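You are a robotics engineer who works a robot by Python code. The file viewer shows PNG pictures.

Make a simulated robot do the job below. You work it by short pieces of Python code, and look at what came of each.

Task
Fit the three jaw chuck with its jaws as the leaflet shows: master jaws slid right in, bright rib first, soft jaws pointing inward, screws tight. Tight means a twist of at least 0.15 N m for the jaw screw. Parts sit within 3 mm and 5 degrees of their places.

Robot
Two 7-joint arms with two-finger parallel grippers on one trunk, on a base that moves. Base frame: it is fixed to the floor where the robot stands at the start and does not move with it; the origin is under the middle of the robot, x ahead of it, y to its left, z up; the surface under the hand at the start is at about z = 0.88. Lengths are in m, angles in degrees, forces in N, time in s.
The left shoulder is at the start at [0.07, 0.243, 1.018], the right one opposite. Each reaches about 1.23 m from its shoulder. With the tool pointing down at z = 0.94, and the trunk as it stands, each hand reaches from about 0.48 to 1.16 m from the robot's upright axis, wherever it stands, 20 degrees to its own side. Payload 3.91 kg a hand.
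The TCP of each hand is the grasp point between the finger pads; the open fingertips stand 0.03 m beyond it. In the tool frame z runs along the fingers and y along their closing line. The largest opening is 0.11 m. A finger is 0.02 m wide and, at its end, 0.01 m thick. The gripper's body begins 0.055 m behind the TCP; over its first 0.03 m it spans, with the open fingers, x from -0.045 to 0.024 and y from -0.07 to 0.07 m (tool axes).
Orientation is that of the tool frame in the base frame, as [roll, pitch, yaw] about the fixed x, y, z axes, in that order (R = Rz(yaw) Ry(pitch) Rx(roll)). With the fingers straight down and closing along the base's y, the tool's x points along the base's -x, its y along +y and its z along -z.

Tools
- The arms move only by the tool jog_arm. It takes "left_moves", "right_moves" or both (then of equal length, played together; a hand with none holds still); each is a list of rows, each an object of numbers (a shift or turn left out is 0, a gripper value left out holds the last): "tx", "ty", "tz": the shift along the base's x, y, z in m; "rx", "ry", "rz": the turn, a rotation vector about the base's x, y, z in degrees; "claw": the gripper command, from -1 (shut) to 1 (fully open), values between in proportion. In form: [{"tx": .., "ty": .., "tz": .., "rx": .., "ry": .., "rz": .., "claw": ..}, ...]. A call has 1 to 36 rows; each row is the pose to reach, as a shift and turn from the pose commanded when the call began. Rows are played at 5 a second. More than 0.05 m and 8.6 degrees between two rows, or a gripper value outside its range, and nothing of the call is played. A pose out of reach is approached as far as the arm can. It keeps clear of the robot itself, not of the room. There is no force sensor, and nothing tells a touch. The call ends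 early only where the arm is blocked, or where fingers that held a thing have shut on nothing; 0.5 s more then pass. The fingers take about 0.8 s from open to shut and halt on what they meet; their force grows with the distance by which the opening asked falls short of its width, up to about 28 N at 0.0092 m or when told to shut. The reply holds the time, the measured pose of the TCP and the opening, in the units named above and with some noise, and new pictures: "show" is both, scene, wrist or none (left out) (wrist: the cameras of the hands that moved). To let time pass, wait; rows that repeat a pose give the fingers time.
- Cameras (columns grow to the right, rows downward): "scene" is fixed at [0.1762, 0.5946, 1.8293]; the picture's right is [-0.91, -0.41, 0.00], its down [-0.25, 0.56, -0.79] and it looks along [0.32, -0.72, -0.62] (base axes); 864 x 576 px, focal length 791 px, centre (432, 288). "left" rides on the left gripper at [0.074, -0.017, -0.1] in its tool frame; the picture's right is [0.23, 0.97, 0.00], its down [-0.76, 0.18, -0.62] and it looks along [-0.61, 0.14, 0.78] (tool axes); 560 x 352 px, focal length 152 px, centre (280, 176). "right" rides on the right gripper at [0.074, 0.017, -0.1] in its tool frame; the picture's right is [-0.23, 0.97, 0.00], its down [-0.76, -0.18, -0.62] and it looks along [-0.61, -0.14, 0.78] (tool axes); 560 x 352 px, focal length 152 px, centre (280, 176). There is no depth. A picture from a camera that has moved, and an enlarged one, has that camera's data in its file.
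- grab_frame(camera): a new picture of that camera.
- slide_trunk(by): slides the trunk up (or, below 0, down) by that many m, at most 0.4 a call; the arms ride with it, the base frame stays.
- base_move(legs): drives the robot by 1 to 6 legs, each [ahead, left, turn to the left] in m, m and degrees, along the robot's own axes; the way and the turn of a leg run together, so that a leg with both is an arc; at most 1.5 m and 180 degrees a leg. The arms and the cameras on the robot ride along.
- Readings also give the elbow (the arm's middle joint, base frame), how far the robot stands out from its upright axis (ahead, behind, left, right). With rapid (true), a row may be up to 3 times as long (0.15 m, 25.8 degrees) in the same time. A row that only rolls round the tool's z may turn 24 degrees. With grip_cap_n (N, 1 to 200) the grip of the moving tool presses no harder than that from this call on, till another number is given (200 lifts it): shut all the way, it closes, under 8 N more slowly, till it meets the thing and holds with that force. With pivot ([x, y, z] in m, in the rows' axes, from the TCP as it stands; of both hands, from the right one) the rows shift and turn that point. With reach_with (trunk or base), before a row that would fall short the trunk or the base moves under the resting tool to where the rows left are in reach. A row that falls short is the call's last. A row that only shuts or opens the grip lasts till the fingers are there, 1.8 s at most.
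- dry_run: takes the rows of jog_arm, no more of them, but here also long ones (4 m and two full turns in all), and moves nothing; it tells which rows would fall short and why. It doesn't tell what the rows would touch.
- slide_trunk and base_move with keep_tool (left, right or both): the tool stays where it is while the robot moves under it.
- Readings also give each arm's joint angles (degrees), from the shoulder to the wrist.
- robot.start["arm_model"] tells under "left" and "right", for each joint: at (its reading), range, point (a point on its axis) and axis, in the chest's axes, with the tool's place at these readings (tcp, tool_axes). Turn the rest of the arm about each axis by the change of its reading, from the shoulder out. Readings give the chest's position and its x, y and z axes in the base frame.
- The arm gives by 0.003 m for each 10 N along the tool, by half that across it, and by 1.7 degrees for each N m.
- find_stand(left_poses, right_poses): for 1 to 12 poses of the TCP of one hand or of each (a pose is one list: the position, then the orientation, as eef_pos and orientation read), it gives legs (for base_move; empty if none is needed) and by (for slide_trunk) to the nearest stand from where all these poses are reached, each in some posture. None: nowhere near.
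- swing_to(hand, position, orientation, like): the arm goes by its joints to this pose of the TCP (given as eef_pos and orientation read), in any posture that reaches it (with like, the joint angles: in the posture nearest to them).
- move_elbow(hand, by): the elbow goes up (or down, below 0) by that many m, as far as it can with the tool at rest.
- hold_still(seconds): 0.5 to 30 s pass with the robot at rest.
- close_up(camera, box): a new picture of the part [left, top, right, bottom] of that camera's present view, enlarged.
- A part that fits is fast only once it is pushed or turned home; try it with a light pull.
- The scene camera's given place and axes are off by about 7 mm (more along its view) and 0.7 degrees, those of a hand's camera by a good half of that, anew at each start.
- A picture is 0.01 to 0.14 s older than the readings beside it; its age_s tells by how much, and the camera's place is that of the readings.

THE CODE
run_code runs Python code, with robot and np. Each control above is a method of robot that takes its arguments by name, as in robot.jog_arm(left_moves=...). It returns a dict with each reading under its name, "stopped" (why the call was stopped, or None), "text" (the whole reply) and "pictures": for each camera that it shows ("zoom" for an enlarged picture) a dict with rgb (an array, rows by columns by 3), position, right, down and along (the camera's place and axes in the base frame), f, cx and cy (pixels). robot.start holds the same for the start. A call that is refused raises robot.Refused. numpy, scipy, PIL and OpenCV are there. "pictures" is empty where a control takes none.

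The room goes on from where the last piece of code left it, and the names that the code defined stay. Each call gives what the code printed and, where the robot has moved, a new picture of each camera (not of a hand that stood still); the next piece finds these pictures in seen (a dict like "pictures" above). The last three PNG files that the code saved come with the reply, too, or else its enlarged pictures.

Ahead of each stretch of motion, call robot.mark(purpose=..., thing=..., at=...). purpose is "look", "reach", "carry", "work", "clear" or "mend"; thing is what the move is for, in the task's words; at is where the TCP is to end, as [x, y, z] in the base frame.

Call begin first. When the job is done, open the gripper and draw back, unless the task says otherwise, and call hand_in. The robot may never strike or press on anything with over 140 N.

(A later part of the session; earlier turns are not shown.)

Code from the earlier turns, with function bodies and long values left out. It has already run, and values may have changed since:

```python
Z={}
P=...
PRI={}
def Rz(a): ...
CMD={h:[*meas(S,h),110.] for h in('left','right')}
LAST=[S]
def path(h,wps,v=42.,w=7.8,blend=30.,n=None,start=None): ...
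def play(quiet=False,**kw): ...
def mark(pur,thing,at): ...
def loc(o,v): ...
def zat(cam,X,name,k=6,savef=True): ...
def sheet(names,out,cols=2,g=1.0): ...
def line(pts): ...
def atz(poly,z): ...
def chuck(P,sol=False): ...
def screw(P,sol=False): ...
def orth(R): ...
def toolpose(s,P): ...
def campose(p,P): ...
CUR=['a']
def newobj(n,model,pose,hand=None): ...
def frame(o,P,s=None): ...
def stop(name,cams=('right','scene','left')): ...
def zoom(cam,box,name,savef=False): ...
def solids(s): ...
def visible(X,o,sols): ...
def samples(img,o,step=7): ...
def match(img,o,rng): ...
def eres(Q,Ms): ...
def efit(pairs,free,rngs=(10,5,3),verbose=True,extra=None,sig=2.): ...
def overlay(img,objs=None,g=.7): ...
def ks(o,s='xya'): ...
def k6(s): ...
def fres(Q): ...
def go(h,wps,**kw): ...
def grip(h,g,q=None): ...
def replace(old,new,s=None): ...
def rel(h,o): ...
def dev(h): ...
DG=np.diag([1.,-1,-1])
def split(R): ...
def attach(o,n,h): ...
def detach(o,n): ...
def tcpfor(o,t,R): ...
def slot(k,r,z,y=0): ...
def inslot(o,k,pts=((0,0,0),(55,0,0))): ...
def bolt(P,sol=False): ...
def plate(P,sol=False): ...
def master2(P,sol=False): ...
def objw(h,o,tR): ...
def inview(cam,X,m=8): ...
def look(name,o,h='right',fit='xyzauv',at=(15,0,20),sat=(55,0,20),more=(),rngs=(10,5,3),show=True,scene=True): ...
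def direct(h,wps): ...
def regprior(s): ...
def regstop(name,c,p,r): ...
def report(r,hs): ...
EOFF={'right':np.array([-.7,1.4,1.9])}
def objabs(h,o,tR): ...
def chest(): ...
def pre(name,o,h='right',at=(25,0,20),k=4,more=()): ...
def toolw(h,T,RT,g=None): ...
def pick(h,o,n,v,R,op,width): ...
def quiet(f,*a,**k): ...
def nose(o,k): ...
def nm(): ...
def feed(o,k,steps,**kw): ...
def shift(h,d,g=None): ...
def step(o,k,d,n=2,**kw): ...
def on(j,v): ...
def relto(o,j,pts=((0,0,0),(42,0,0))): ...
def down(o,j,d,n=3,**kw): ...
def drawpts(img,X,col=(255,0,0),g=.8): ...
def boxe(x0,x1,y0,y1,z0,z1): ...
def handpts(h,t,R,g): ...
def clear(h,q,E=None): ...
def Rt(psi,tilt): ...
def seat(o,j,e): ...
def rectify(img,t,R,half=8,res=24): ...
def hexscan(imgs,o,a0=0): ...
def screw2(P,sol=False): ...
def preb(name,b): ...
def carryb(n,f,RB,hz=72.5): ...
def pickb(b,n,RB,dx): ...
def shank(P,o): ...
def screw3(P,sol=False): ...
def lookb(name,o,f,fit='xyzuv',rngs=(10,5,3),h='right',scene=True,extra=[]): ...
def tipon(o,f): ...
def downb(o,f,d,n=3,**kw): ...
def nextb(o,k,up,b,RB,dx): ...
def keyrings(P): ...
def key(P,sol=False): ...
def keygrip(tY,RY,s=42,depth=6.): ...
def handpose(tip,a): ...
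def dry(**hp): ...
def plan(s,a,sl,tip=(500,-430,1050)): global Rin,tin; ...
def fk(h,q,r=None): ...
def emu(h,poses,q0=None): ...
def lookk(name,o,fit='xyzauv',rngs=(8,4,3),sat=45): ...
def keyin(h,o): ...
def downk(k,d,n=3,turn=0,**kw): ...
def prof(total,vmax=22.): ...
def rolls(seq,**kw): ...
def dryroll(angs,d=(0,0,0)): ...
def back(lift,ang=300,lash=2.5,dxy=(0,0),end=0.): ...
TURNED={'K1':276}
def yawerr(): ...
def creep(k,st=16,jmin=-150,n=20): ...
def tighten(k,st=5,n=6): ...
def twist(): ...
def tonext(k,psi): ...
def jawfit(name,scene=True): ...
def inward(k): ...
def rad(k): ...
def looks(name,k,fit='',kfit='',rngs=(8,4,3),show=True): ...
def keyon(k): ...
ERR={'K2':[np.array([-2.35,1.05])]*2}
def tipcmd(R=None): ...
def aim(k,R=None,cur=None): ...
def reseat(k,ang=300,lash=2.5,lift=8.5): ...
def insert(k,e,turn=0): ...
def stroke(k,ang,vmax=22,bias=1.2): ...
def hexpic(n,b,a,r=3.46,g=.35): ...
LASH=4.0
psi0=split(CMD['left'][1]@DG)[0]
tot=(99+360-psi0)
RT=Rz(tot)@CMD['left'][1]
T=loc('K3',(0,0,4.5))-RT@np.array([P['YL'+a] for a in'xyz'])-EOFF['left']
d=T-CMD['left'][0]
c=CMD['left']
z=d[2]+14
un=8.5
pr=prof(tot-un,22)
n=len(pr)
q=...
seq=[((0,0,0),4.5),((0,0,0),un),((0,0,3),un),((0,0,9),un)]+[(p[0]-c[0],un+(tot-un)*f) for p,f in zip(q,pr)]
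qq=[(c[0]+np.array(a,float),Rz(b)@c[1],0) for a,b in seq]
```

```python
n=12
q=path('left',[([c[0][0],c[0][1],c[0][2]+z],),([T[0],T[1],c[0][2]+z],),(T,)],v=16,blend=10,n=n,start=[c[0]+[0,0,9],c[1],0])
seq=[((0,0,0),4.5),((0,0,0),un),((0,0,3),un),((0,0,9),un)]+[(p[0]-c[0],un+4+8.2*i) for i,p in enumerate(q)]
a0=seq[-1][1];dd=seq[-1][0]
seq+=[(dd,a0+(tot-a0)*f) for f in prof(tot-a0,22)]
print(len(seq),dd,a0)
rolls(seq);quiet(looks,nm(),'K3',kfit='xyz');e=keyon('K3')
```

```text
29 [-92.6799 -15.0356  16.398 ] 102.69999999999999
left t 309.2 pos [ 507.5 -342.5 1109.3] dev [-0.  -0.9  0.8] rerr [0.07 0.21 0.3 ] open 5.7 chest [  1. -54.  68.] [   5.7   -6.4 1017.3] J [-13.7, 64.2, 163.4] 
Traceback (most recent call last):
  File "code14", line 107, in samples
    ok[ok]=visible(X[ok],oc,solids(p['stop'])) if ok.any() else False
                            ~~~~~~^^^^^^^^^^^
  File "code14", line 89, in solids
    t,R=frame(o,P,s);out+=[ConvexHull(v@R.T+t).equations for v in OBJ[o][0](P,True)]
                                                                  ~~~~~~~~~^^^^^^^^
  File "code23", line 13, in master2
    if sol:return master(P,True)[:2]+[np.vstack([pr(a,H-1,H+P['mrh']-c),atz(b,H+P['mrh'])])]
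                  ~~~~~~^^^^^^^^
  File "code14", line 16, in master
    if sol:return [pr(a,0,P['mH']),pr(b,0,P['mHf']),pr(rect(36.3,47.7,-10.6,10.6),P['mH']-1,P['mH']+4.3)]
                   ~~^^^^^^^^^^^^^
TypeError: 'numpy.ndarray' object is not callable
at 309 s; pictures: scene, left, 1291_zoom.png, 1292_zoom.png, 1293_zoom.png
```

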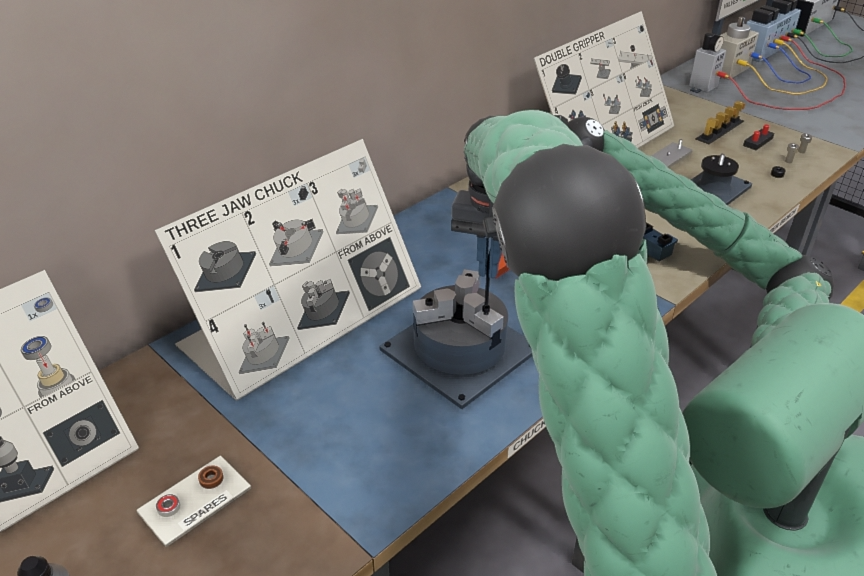

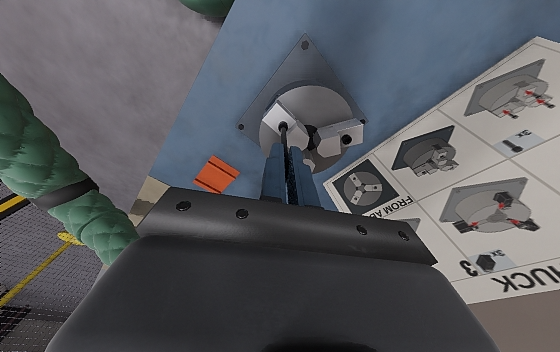

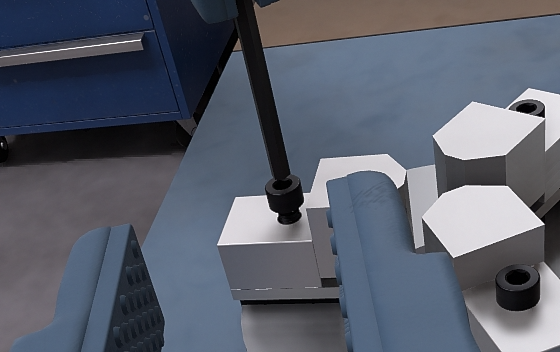

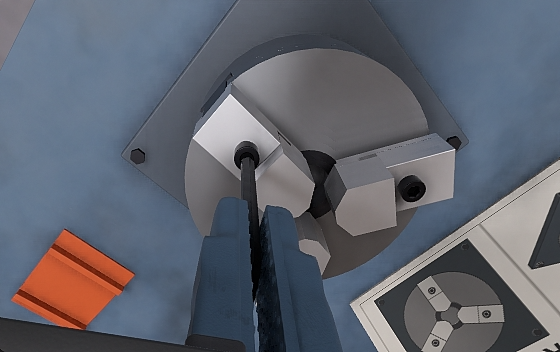

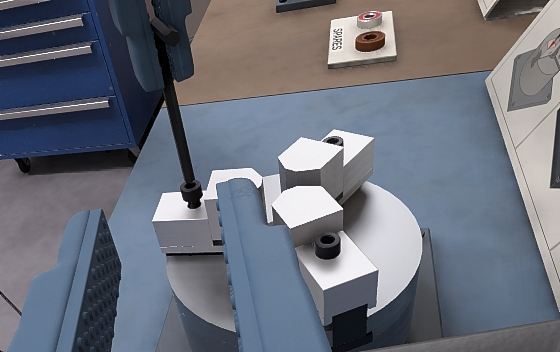

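```python
import linecache,re
defs={}
for k_,v_ in list(linecache.cache.items()):
    if k_.startswith('code') and len(v_)>2:
        for l_ in v_[2]:
            m_=re.match(r'def (\w+)\(',l_)
            if m_:defs[m_.group(1)]=(k_,l_)
            if re.search(r'(^|;)pr=lambda',l_):print(k_,l_)
for k_,v_ in defs.items():
    if not callable(globals().get(k_)):print('LOST',k_,v_)
```

```text
LOST pr ('code14', 'def pr(poly,z0,z1):return np.vstack([atz(poly,z0),atz(poly,z1)])\n')
at 309 s; pictures: none, as the robot has not moved
```

```python
def pr(poly,z0,z1):return np.vstack([atz(poly,z0),atz(poly,z1)])
quiet(looks,nm(),'K3',kfit='xyz');e=keyon('K3')
s=CUR[0];sv={k:P[k] for k in ks('YL','xyzauv')};PRI['YLa']=(180,10)
zat('right',loc('YL',(10,0,85)),s+'_t',5,0);efit([(s+x,'YL') for x in('_t','_l','_r','_rc')],ks('YL','xyzauv'),(8,4,3));print({k:round(P[k],2) for k in sv},sv)
sheet([overlay(s+x,g=.55) for x in('_l','_r','_t','_rc')],'t.png');e=keyon('K3')
```

```text
tip- K3 [0.12 0.05 4.3 ] hex diff 0.2 lean [ 0.29 -0.32] head h 14.5
   radius 55.06
YLx=0.03±0.21, YLy=0.27±0.09, YLz=92.05±0.26, YLa=180.76±0.57, YLu=0.15±0.15, YLv=0.15±0.28
[('p101_t', 'YL', 79, 0.18), ('p101_l', 'YL', 60, 0.1), ('p101_r', 'YL', 82, 0.19), ('p101_rc', 'YL', 78, 0.17)]
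{'YLx': 0.03, 'YLy': 0.27, 'YLz': 92.05, 'YLa': 180.76, 'YLu': 0.15, 'YLv': 0.15} {'YLx': 0.4179886005312486, 'YLy': 0.1348840958296008, 'YLz': 92.00997971510951, 'YLa': 180.09405481427166, 'YLu': 0.017305644628708823, 'YLv': 0.14152739396722233}
tip- K3 [ 0.31 -0.31  4.25] hex diff 0.9 lean [ 0.16 -0.35] head h 14.5
   radius 55.06
at 309 s; pictures: t.png
```

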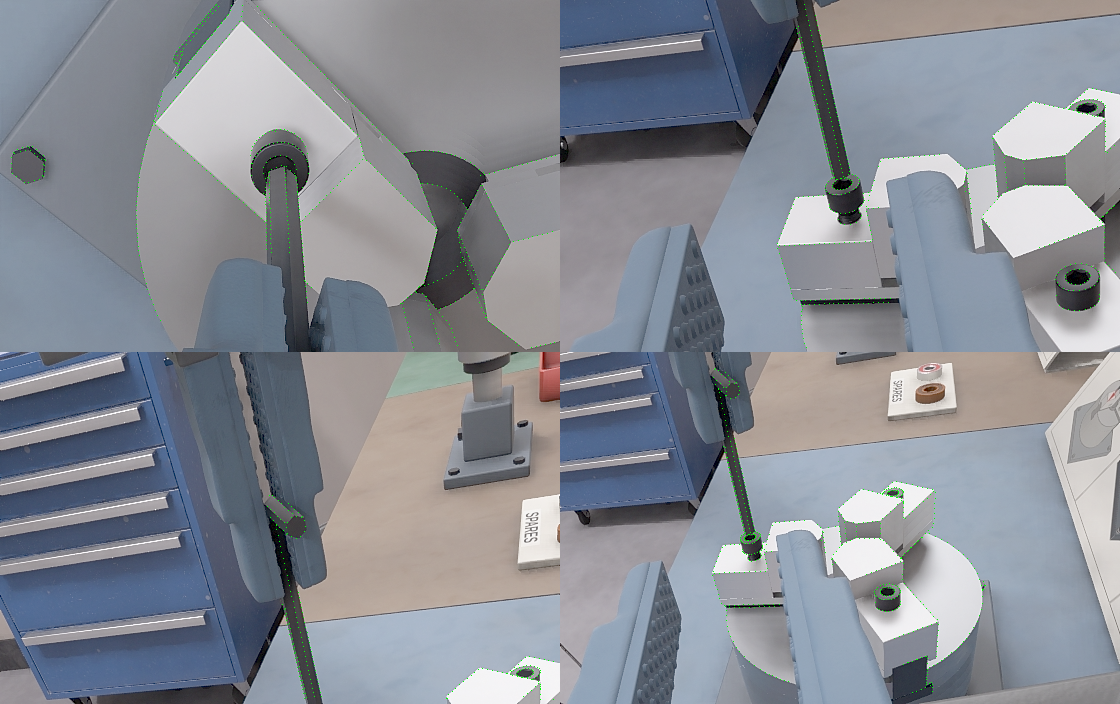

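```python
res=[]
for i in range(3):
    quiet(looks,nm(),'K3',fit='xy',kfit='xy');e=keyon('K3');print([round(P['YL'+a],2) for a in 'xy']);res.append([P['YLx'],P['YLy']])
# compare raw key position in left cam with an earlier picture
print([k for k in Z if k.endswith('_l')][-10:])
```

```text
tip- K3 [ 0.39 -0.56  4.34] hex diff 0.9 lean [ 0.11 -0.34] head h 14.5
   radius 55.09
[-0.24, 0.37]
tip- K3 [ 0.39 -0.6   4.35] hex diff 0.9 lean [ 0.11 -0.34] head h 14.5
   radius 55.08
[-0.27, 0.37]
tip- K3 [ 0.41 -0.61  4.36] hex diff 0.9 lean [ 0.1  -0.34] head h 14.5
   radius 55.09
[-0.29, 0.38]
['p95_l', 'p96_l', 'p97_l', 'p98_l', 'p99_l', 'p100_l', 'p101_l', 'p102_l', 'p103_l', 'p104_l']
at 309 s; pictures: t.png
```

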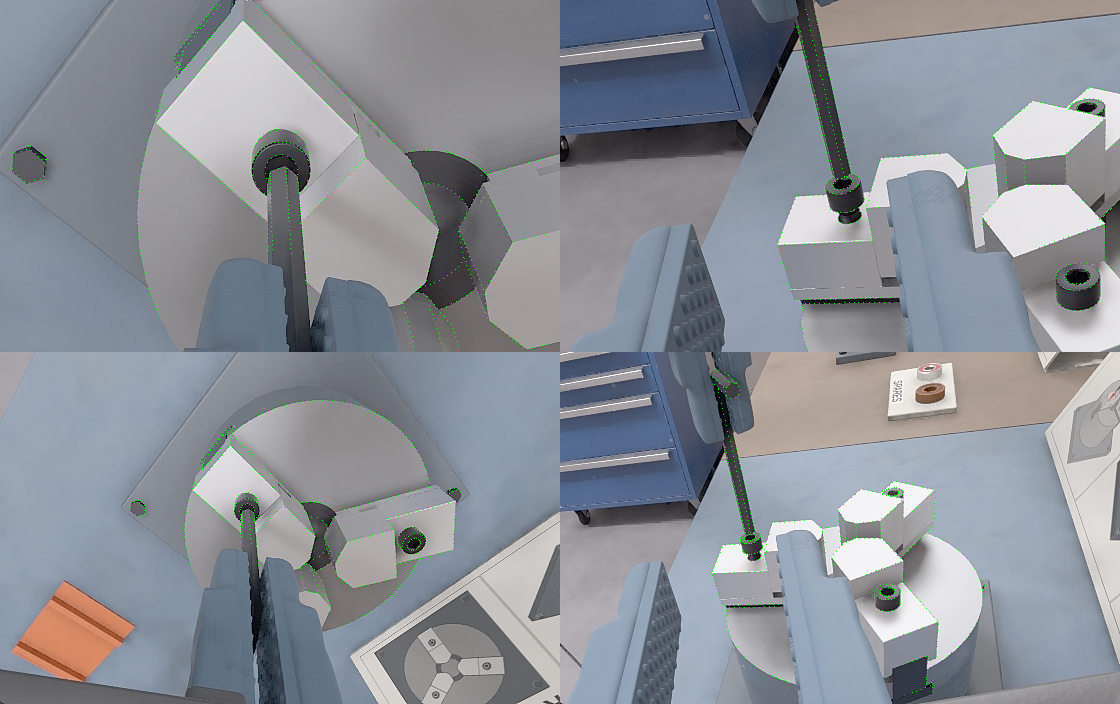

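```python
import cv2
from PIL import Image
print(Z['p104_l'].keys())
def tipcrop(n,S=5,half=55,c0=None):
    p=Z[n];ref=Z['p104_l'];u=(285-ref['cx'])/ref['f'];v=(185-ref['cy'])/ref['f']
    x0=p['cx']+u*p['f'];y0=p['cy']+v*p['f'];s=S*ref['f']/p['f']
    M=np.array([[s,0,half*S-s*x0],[0,s,half*S-s*y0]]);im=cv2.warpAffine(p['rgb'].astype(np.float32),M,(2*half*S,2*half*S),flags=cv2.INTER_CUBIC)
    im=(np.clip(im/255,0,1)**.5*255).astype(np.uint8)
    for g in range(0,2*half*S,50):im[g,::4]=(255,255,0);im[::4,g]=(255,255,0)
    return im
Image.fromarray(np.hstack([tipcrop('p96_l'),tipcrop('p104_l')])).save('t.png')
```

```text
dict_keys(['position', 'right', 'down', 'along', 'f', 'cx', 'cy', 'age_s', 'rgb', 'cam', 'stop', 'g'])
at 309 s; pictures: t.png
```

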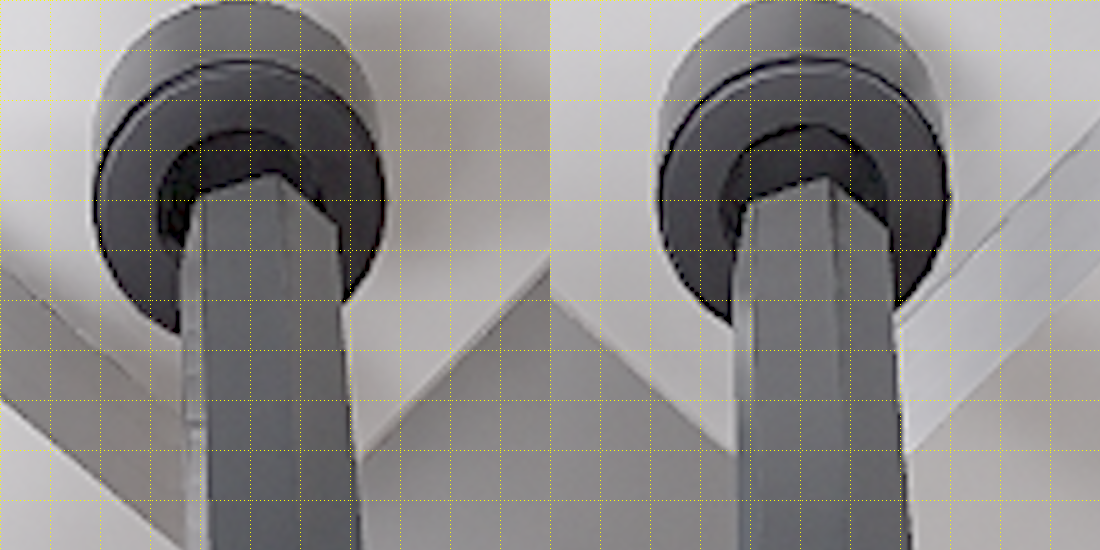

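```python
P.update(sv);P['YLx']+=.12
quiet(looks,nm(),'K3',kfit='xyz');e=keyon('K3')
mark('work','jaw screw',CMD['left'][0]-[0,0,11])
e=insert('K3',e)
```

```text
tip- K3 [0.11 0.12 4.27] hex diff 0.2 lean [ 0.28 -0.31] head h 14.51
   radius 55.05
left t 310.2 pos [ 508.1 -342.5 1101.9] dev [ 0.6 -0.9 -0.7] rerr [0.36 0.26 0.1 ] open 5.7 chest [  1. -51.  68.] [   5.3   -6.4 1017.2] J [-13.9, 63.8, 163.4] 
tip- K3 [-0.11  0.51 -1.72] hex diff 0.1 lean [ 0.25 -0.52] head h 14.51
   radius 55.06
  miss [-0.17  0.41 -0.02]
at 310 s; pictures: scene, left, t.png
```

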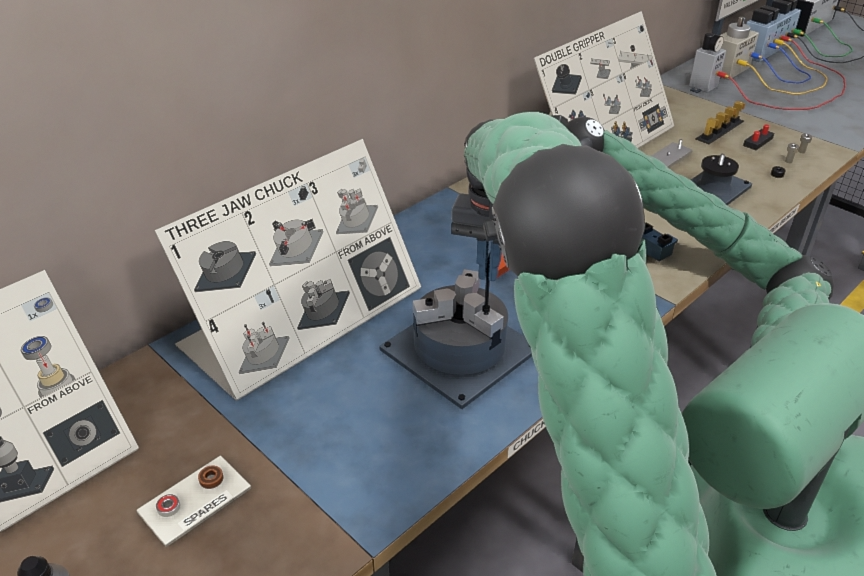

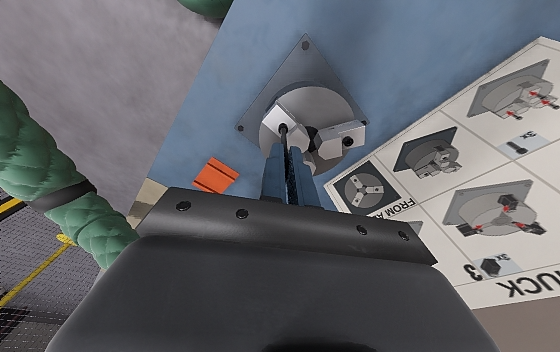

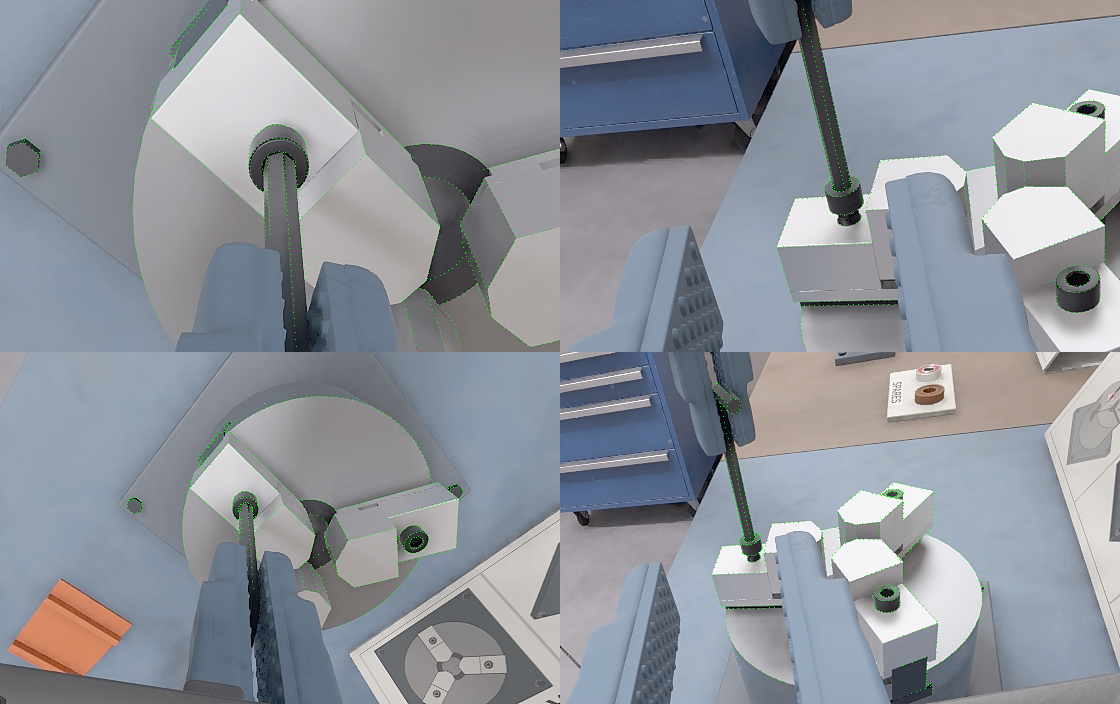

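```python
r=dryroll(list(np.linspace(-20,-339,17)),(1,0,-4.5));assert 'every row' in r['text']
e=stroke('K3',335)
```

```text
17 every row is in reach
left t 314.6 pos [ 507.2 -342.1 1097.8] dev [-1.4 -0.   0.2] rerr [0.21 0.24 0.  ] open 5.7 chest [  1. -65.  64.] [   6.5   -6.8 1017.4] J [-70.8, 99.6, -137.5] 
tip- K3 [ 0.37 -0.22 -4.9 ] hex diff -4.0 lean [ 0.23 -0.39] head h 13.45
   radius 55.01
  turned 335 z vs predicted 0.1
at 315 s; pictures: scene, left, t.png
```

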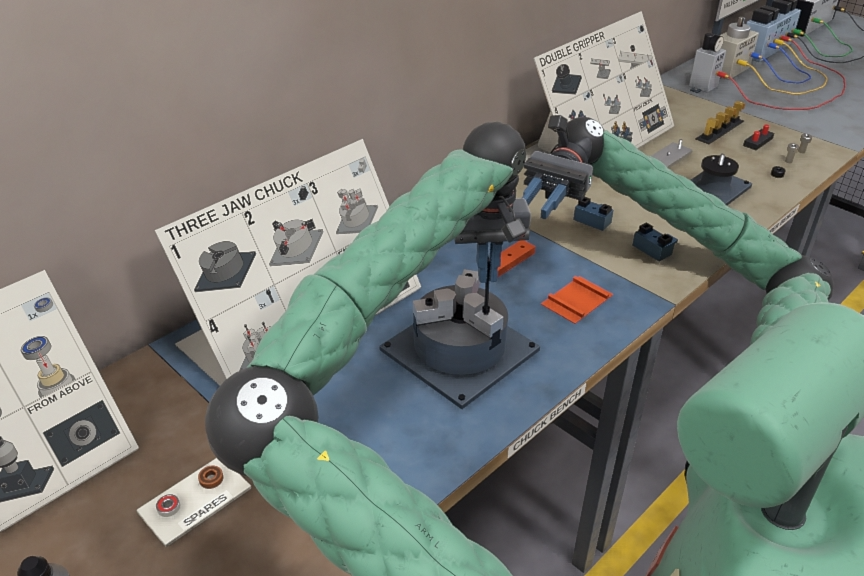

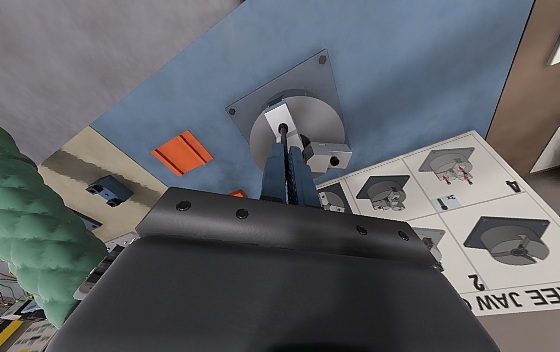

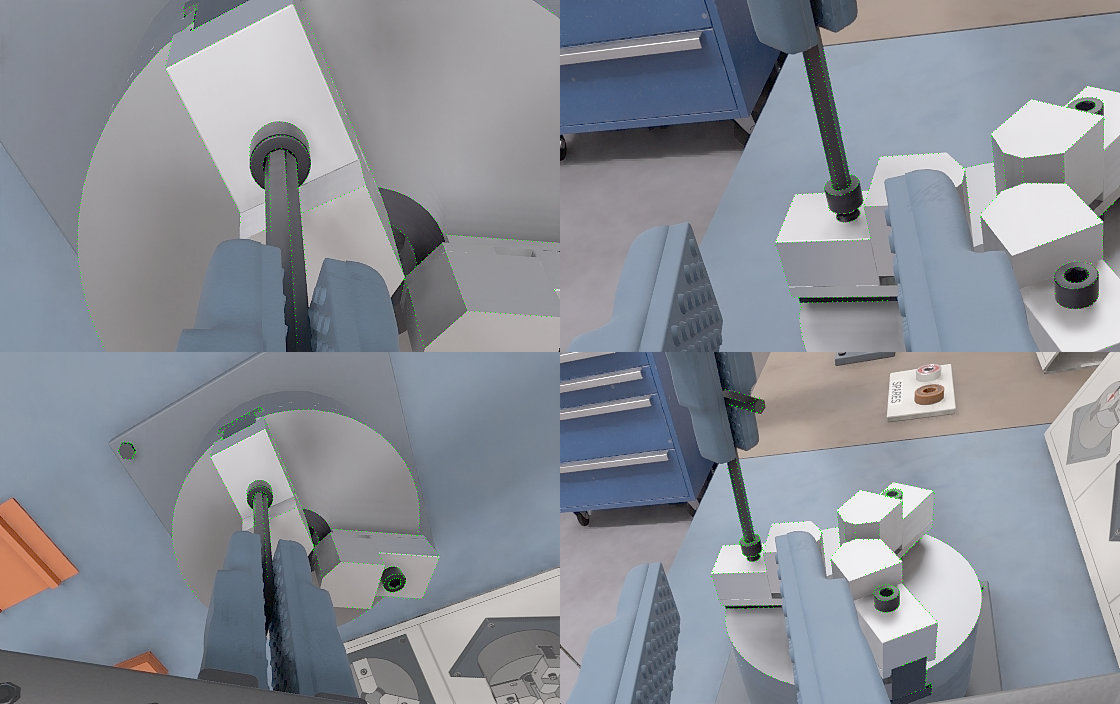

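```python
print(ERR['K3']);ERR['K3'].append(np.mean(ERR['K2'][-5:],0))
e=reseat('K3',300,lash=LASH);e=stroke('K3',300);print(ERR['K3'])
```

```text
[array([-2.6447,  0.5922])]
left t 318.9 pos [ 508.2 -341.7 1107. ] dev [ 0.9 -0.3  0.9] rerr [0.13 0.05 0.  ] open 5.7 chest [  0. -54.  69.] [   6.3   -6.9 1018.3] J [-23.0, 66.1, 135.5] 
tip- K3 [ 0.29 -0.46  3.58] hex diff 0.1 lean [-0.04 -0.27] head h 13.45
   radius 55.06
left t 319.7 pos [ 507.3 -340.8 1102.9] dev [0.2 0.1 2.1] rerr [ 0.27  0.09 -0.1 ] open 5.7 chest [  1. -53.  65.] [   6.2   -6.5 1018.4] J [-23.1, 65.8, 135.5] 
tip- K3 [ 0.23  0.57 -0.15] hex diff 0.0 lean [ 0.01 -0.38] head h 13.45
   radius 55.02
  miss [0.15 0.55 1.55]
SLIDE
left t 320.4 pos [ 507.  -341.2 1102.9] dev [0.2 0.4 2.3] rerr [ 0.36 -0.18 -0.1 ] open 5.7 chest [  1. -50.  63.] [   6.    -5.6 1018.1] J [-23.1, 65.9, 135.5] 
tip- K3 [ 0.22  0.49 -0.19] hex diff -0.0 lean [-0.2  -0.53] head h 13.45
   radius 55.02
SLIDE
left t 321.5 pos [ 506.3 -344.  1100.5] dev [-0.2 -1.7  0. ] rerr [ 0.31 -0.04 -0.1 ] open 5.7 chest [  0. -57.  68.] [   5.8   -6.8 1017.4] J [-23.2, 65.5, 135.6] 
tip- K3 [-0.29 -0.8  -3.39] hex diff -0.0 lean [-0.14 -0.43] head h 13.45
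   radius 55.12
left t 325.8 pos [ 509.  -343.8 1096.8] dev [ 1.4 -1.1  0.3] rerr [ 0.3   0.29 -0.1 ] open 5.7 chest [  1. -66.  63.] [   6.7   -6.1 1016.8] J [-69.9, 98.8, -137.8] 
tip- K3 [-0.07 -0.09 -4.95] hex diff -4.0 lean [ 0.4  -0.51] head h 12.38
   radius 54.99
  turned 635 z vs predicted -0.02
[array([-2.6447,  0.5922]), array([-2.8815,  0.1837]), array([-2.4542,  0.1099])]
at 326 s; pictures: scene, t.png
```

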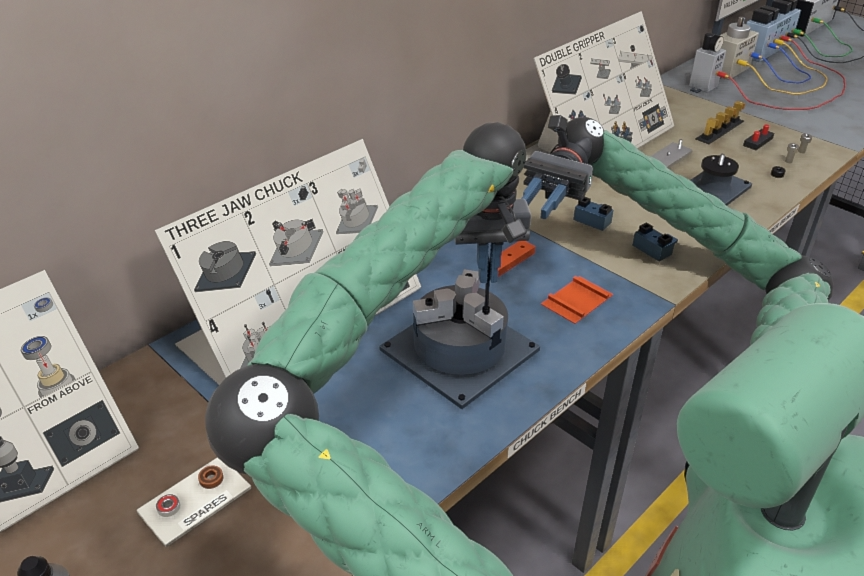

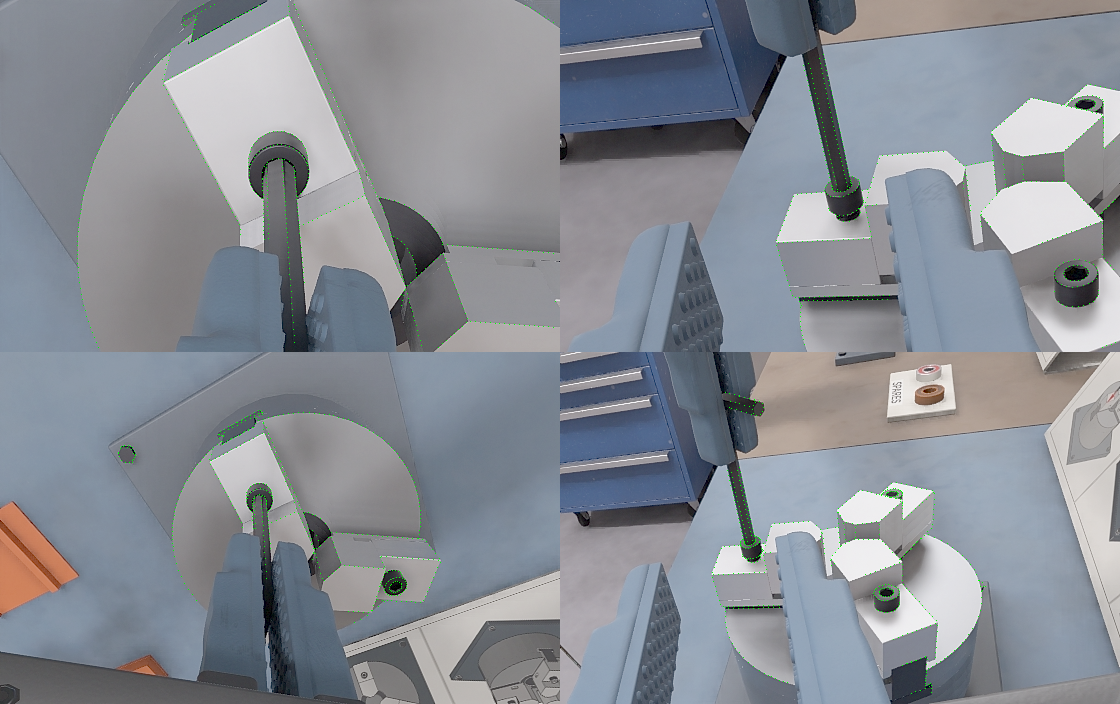

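```python
AIM=np.array([.05,-.2])
def insert(k,e,turn=0):
    cur=(loc('YL',(0,0,0))-tipcmd())[:2];ERR.setdefault(k,[]).append(cur)
    e,m=downk(k,(*((AIM-e[:2])*.8),-1.7-e[2]),n=3,turn=turn)
    for tr in range(5):
        if e[2]<-.75:return e
        d=np.array([.05,.05])-e[:2];d*=1+.3/max(np.linalg.norm(d),.1);print('SLIDE')
        play(left=[shift('left',(*(d*f),-.15*f)) for f in(.35,.7,1)]);quiet(looks,nm(),k);e=keyon(k)
    if e[2]<-.75:return e
    raise RuntimeError('no insertion')
e=reseat('K3',300,lash=LASH);e=stroke('K3',300);print(ERR['K3'][-1])
```

```text
left t 330.6 pos [ 507.5 -341.1 1105.1] dev [0.4 0.6 0.1] rerr [0.13 0.05 0.  ] open 5.7 chest [  0. -53.  68.] [   5.5   -6.7 1017.3] J [-24.9, 66.5, 137.0] 
tip- K3 [0.89 0.92 3.06] hex diff 0.2 lean [-0.07 -0.29] head h 12.38
   radius 54.98
left t 331.3 pos [ 507.9 -342.8 1102.4] dev [ 1.5 -0.2  2.2] rerr [0.22 0.   0.  ] open 5.7 chest [  1. -54.  66.] [   5.6   -6.4 1017.4] J [-24.9, 66.3, 137.1] 
tip- K3 [ 0.89  0.   -0.04] hex diff 0.3 lean [-0.08 -0.32] head h 12.38
   radius 55.0
  miss [ 0.67 -0.02  1.66]
SLIDE
left t 332.0 pos [ 506.8 -342.2 1100. ] dev [ 1.6  0.3 -0.1] rerr [ 0.09 -0.04 -0.  ] open 5.7 chest [  0. -56.  68.] [   5.8   -6.6 1017.2] J [-25.0, 65.9, 137.2] 
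tip- K3 [-0.01  0.07 -2.42] hex diff 0.2 lean [-0.13 -0.23] head h 12.38
   radius 55.04
left t 336.3 pos [ 507.1 -342.2 1096.1] dev [0.7 0.7 0.7] rerr [ 0.31  0.06 -0.1 ] open 5.7 chest [  0. -64.  61.] [   6.7   -6.5 1017.9] J [-70.9, 99.4, -137.4] 
tip- K3 [-0.22  0.19 -4.96] hex diff -4.0 lean [ 0.13 -0.51] head h 11.28
   radius 54.99
  turned 935 z vs predicted -0.06
[-1.6858  1.44  ]
at 336 s; pictures: scene, t.png
```

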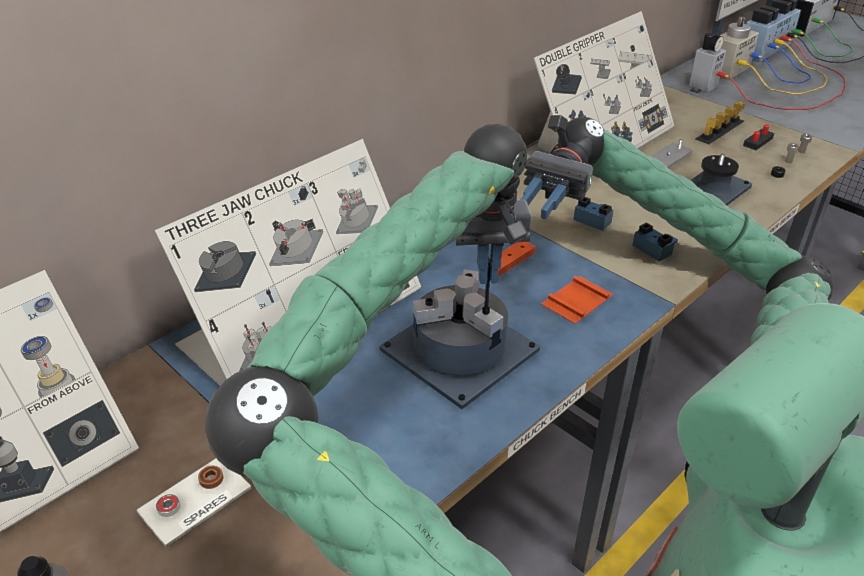

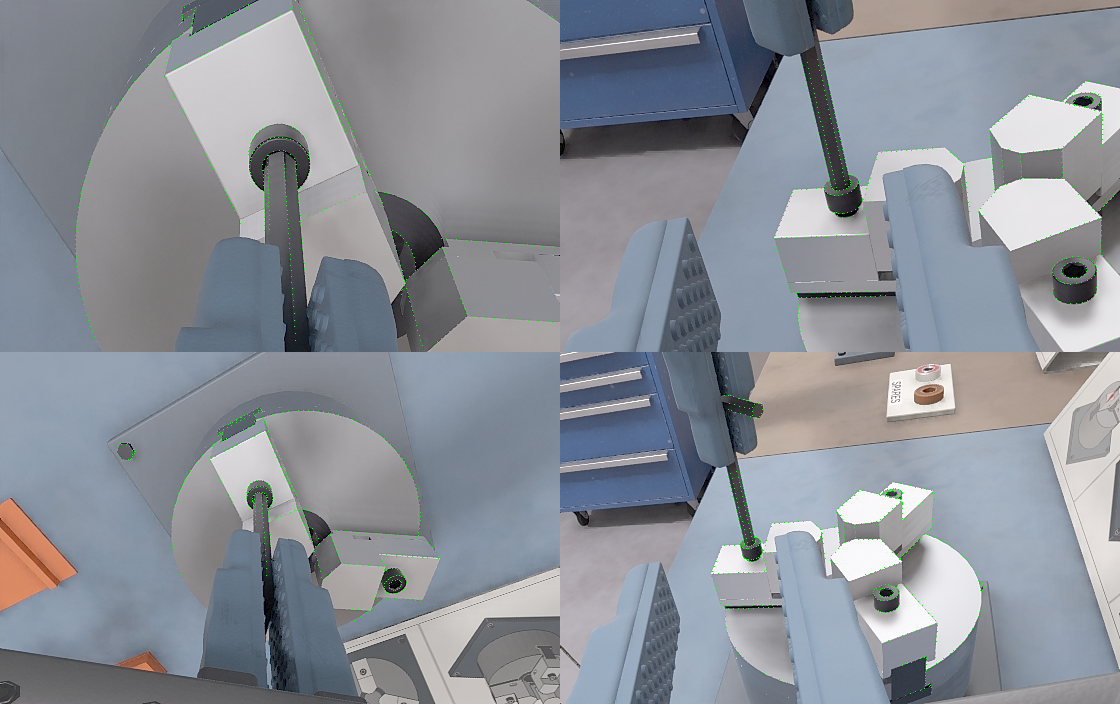

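```python
ERR['K3']=ERR['K3'][2:]+[np.array([-2.3,.7]),np.array([-1.5,1.3])];AIM=np.array([-.05,-.1])
e=reseat('K3',300,lash=LASH);e=stroke('K3',300);print(ERR['K3'][-1])
```

```text
left t 340.5 pos [ 508.6 -341.9 1103.1] dev [ 2.1 -0.  -0.8] rerr [0.04 0.31 0.4 ] open 5.6 chest [  0. -49.  69.] [   6.1   -8.6 1019.1] J [-22.9, 65.8, 135.7] 
tip- K3 [-0.03  0.74  2.74] hex diff 0.4 lean [ 0.15 -0.22] head h 11.28
   radius 55.01
left t 341.1 pos [ 507.9 -341.5 1102.1] dev [1.4 1.1 2.6] rerr [0.13 0.49 0.3 ] open 5.6 chest [  0. -53.  68.] [   6.5   -8.4 1019.1] J [-23.0, 65.7, 135.7] 
tip- K3 [ 0.23  0.07 -0.42] hex diff 0.3 lean [ 0.28 -0.32] head h 11.28
   radius 55.02
  miss [0.27 0.01 1.28]
SLIDE
left t 342.5 pos [ 506.5 -342.7 1099.1] dev [ 0.5 -0.1 -0.2] rerr [0.26 0.32 0.2 ] open 5.6 chest [  0. -56.  67.] [   6.8   -7.5 1018.2] J [-23.1, 65.5, 135.8] 
tip- K3 [-0.    0.12 -2.07] hex diff 0.3 lean [ 0.11 -0.38] head h 11.28
   radius 55.06
left t 346.6 pos [ 506.8 -343.1 1094.4] dev [-0.3 -0.1  0.1] rerr [ 0.17  0.1  -0.3 ] open 5.6 chest [  0. -66.  63.] [   7.3   -6.5 1017.1] J [-70.5, 98.9, -137.7] 
tip- K3 [-0.25 -0.06 -4.83] hex diff -4.0 lean [ 0.27 -0.37] head h 10.28
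   radius 55.1
  turned 1235 z vs predicted 0.04
[-2.1166  1.4062]
at 347 s; pictures: scene, t.png
```

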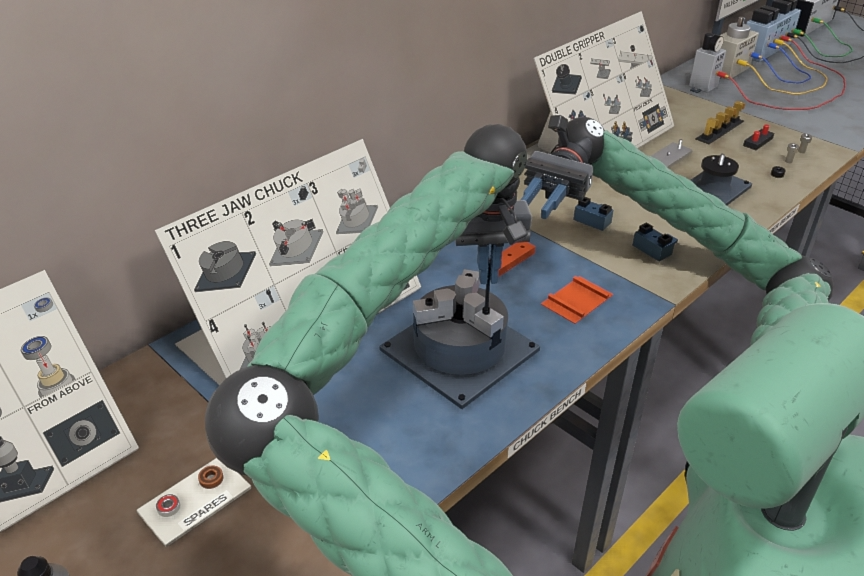

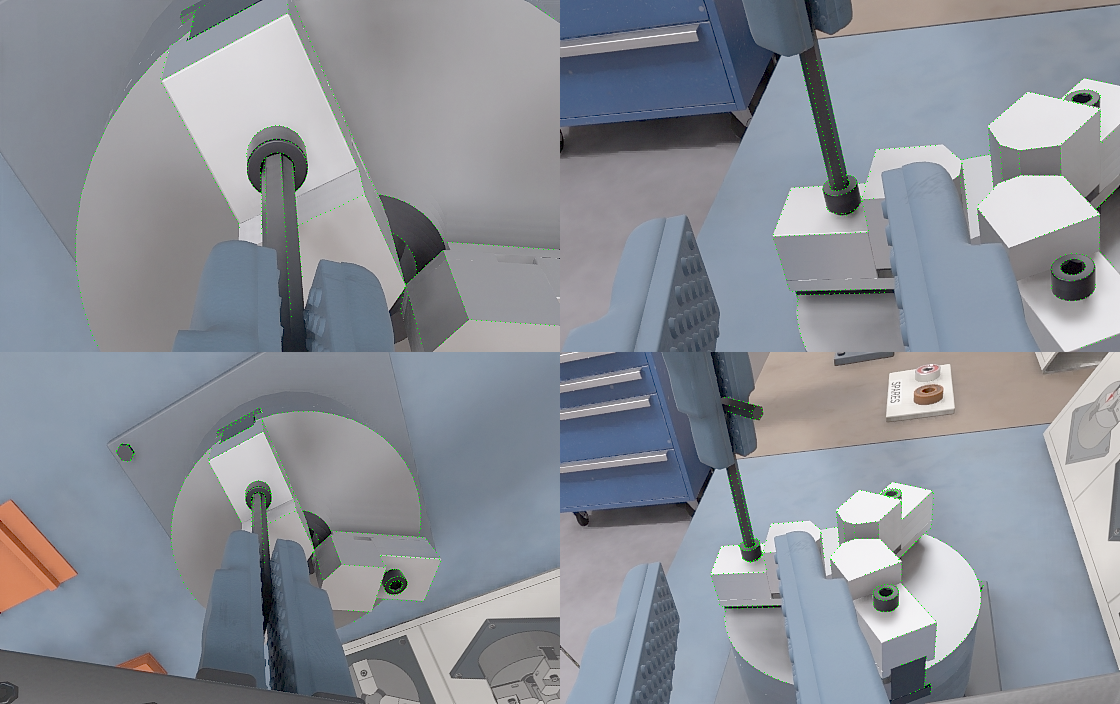

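```python
AIM=np.array([-.3,-.05])
e=reseat('K3',300,lash=LASH);e=stroke('K3',300);print(ERR['K3'][-1])
```

```text
left t 351.3 pos [ 506.5 -343.7 1102.9] dev [ 0.2 -1.3  0.1] rerr [-0.05  0.13 -0.1 ] open 5.6 chest [  1. -55.  68.] [   5.5   -7.5 1017.2] J [-24.6, 66.2, 136.7] 
tip- K3 [-0.34 -0.34  2.87] hex diff 0.2 lean [ 0.03 -0.18] head h 10.28
   radius 55.03
left t 352.3 pos [ 506.5 -342.8 1098.6] dev [ 0.2 -0.6  0.3] rerr [ 0.09  0.18 -0.1 ] open 5.6 chest [  0. -54.  67.] [   5.4   -7.4 1017.2] J [-24.7, 65.8, 136.7] 
tip- K3 [ 0.07 -0.06 -1.8 ] hex diff 0.2 lean [ 0.05 -0.26] head h 10.28
   radius 55.02
  miss [ 0.37  0.05 -0.1 ]
left t 356.4 pos [ 508.1 -342.3 1095.4] dev [0.7 0.3 2.1] rerr [0.25 0.37 0.2 ] open 5.6 chest [  0. -65.  63.] [   6.8   -6.6 1018. ] J [-70.7, 99.2, -137.3] 
tip- K3 [ 0.03 -0.02 -4.69] hex diff -4.0 lean [ 0.44 -0.41] head h 9.29
   radius 55.01
  turned 1535 z vs predicted 0.05
[-2.1956  0.8724]
at 356 s; pictures: scene, t.png
```

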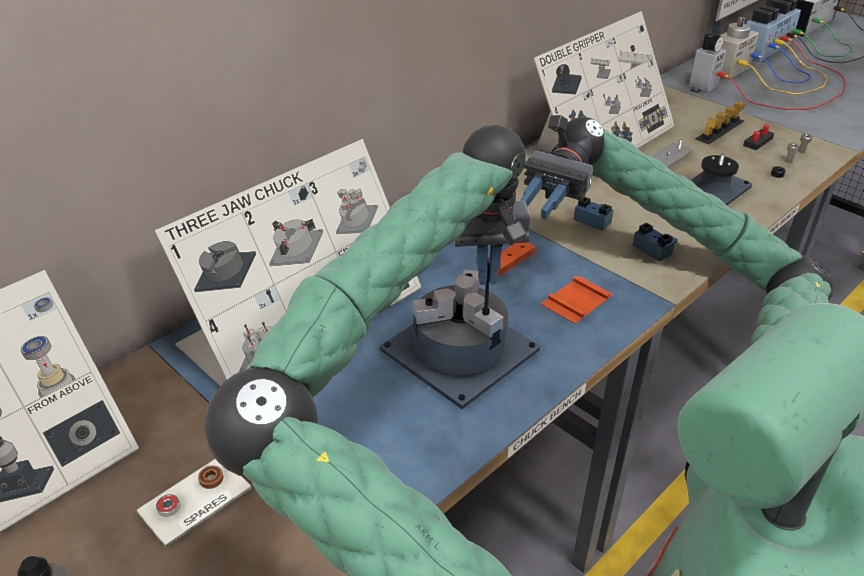

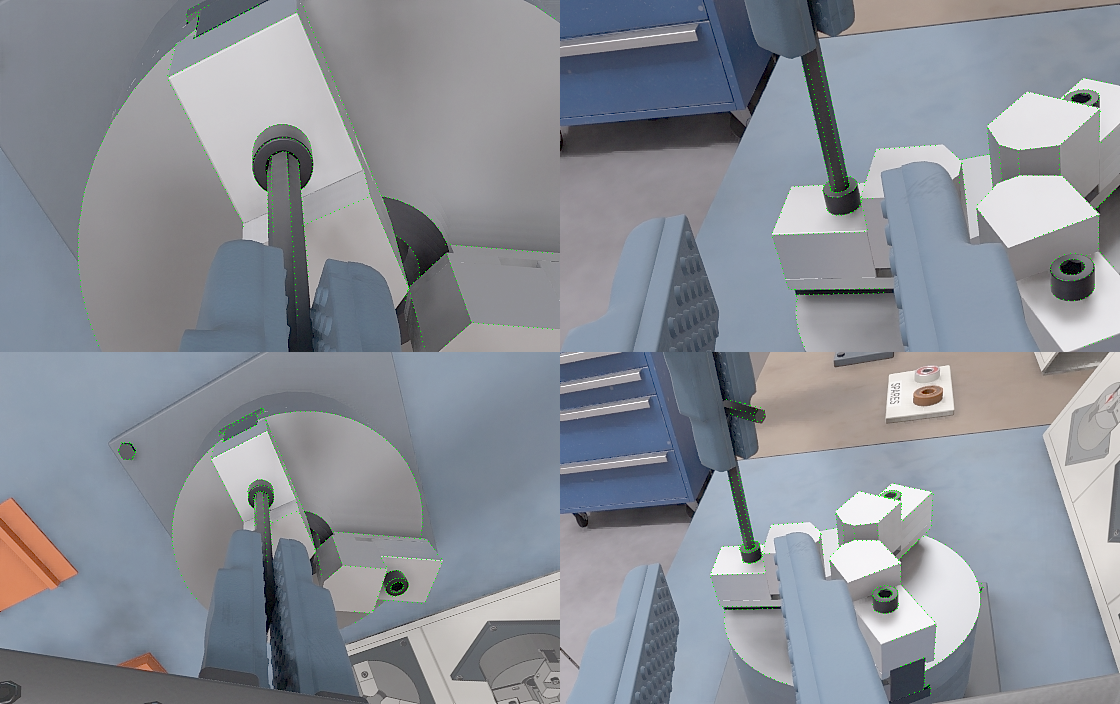

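```python
e=reseat('K3',300,lash=LASH);e=stroke('K3',266);print(LAST[0]['left_opening'],yawerr(),quiet(twist))
```

```text
left t 360.7 pos [ 507.3 -342.6 1100.6] dev [ 0.7 -0.6 -1.2] rerr [0.09 0.18 0.1 ] open 5.6 chest [  0. -49.  71.] [   5.2   -7.  1016.4] J [-22.6, 65.5, 135.4] 
tip- K3 [-0.74 -1.26  2.33] hex diff -0.1 lean [ 0.14 -0.17] head h 9.29
   radius 55.06
left t 361.4 pos [ 508.5 -340.5 1099. ] dev [1.6 0.5 1.2] rerr [-0.    0.45 -0.  ] open 5.6 chest [  0. -52.  67.] [   5.4   -6.6 1016.5] J [-22.7, 65.4, 135.2] 
tip- K3 [0.09 0.88 0.07] hex diff -0.2 lean [ 0.29 -0.14] head h 9.29
   radius 55.04
  miss [0.48 1.17 1.77]
SLIDE
left t 362.2 pos [ 508.6 -340.6 1099. ] dev [1.7 1.5 1.3] rerr [ 0.09  0.4  -0.  ] open 5.6 chest [  0. -52.  65.] [   5.3   -6.4 1016.7] J [-22.7, 65.5, 135.2] 
tip- K3 [0.13 0.85 0.05] hex diff -0.2 lean [ 0.28 -0.2 ] head h 9.29
   radius 55.0
SLIDE
left t 363.5 pos [ 506.2 -342.9 1097.9] dev [-0.6  0.3  0.4] rerr [0.36 0.27 0.  ] open 5.6 chest [  1. -55.  66.] [   5.6   -6.6 1016.7] J [-22.7, 65.5, 135.3] 
tip- K3 [ 0.15 -0.3  -1.34] hex diff -0.2 lean [ 0.19 -0.4 ] head h 9.29
   radius 55.07
left t 367.5 pos [ 508.4 -343.4 1093.8] dev [0.5 0.3 1.5] rerr [0.36 0.05 0.1 ] open 5.6 chest [  1. -62.  61.] [   6.7   -6.7 1017.8] J [-70.2, 98.6, -103.7] 
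tip- K3 [ 0.09 -0.55 -4.77] hex diff -4.0 lean [ 0.23 -0.43] head h 8.55
   radius 54.79
  turned 1801 z vs predicted 0.18
0.0056 0.0994760712228269 -0.7569661380164234
at 367 s; pictures: scene, left, t.png
```

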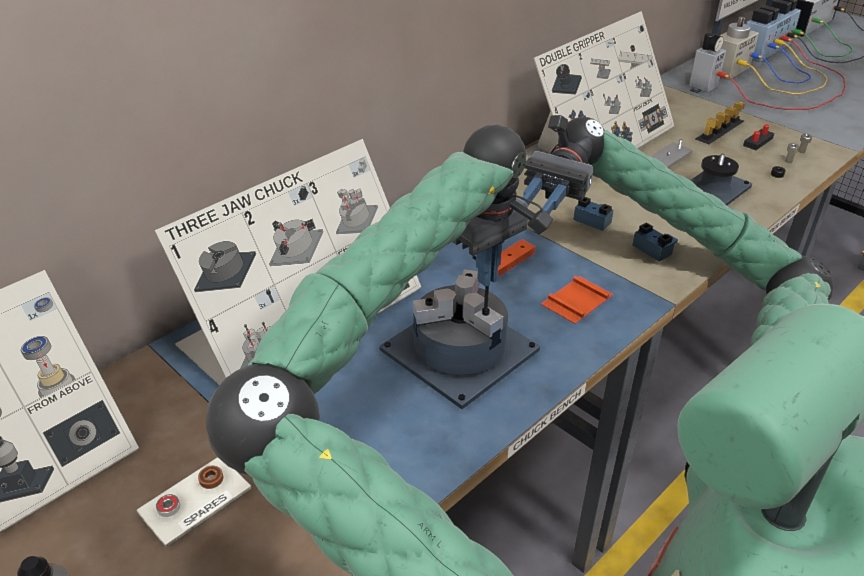

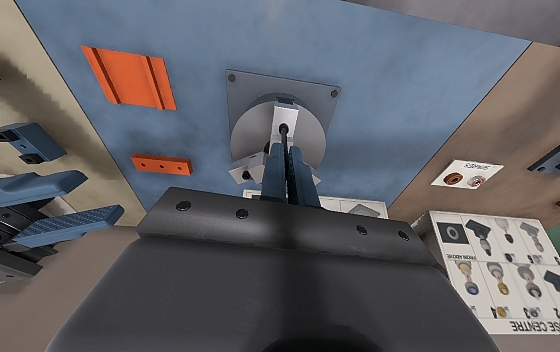

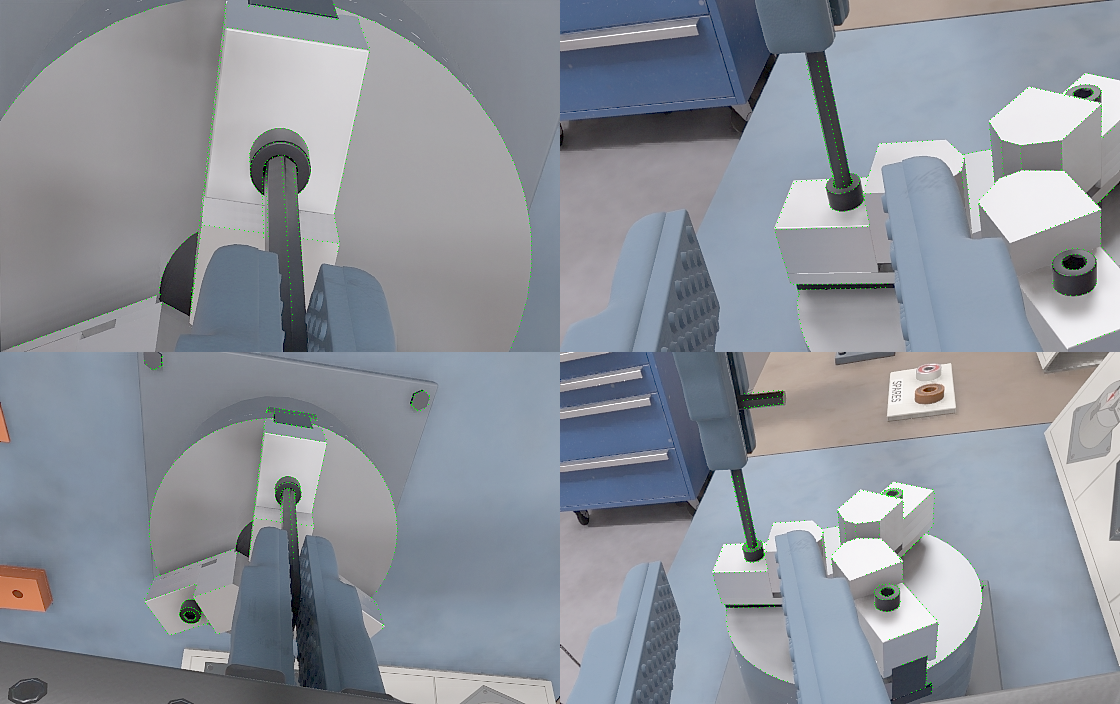

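```python
for st in (14,8,6,6):
    r=rolls([((0,0,0),-st/2),((0,0,0),-st)]);TURNED['K3']+=st
    quiet(looks,nm(),'K3',kfit='xyz');keyon('K3');tw=quiet(twist);print(TURNED['K3'],r['left_opening'],round(yawerr(),2),round(tw,1))
    if r['left_opening']>.00595 or yawerr()>.85 or tw>4.5:break
```

```text
left t 368.3 pos [ 508.3 -343.7 1093.8] dev [ 0.4 -0.   1.5] rerr [ 0.08 -0.06  0.5 ] open 5.7 chest [  0. -65.  60.] [   7.    -6.6 1017.8] J [-71.6, 99.8, -116.6] 
tip- K3 [ 0.25 -1.06 -4.46] hex diff -17.5 lean [ 0.  -0.2] head h 8.58
   radius 54.74
1815 0.0057 0.5 4.1
left t 368.9 pos [ 508.4 -343.6 1093.8] dev [0.5 0.1 1.5] rerr [-0.34  0.23  0.8 ] open 5.9 chest [  0. -62.  60.] [   6.7   -6.6 1017.8] J [-70.7, 98.4, -124.8] 
tip- K3 [ 0.03 -1.39 -4.3 ] hex diff -25.3 lean [0.26 0.14] head h 8.6
   radius 54.68
1823 0.0059 0.8 6.5
at 369 s; pictures: scene, left, t.png
```

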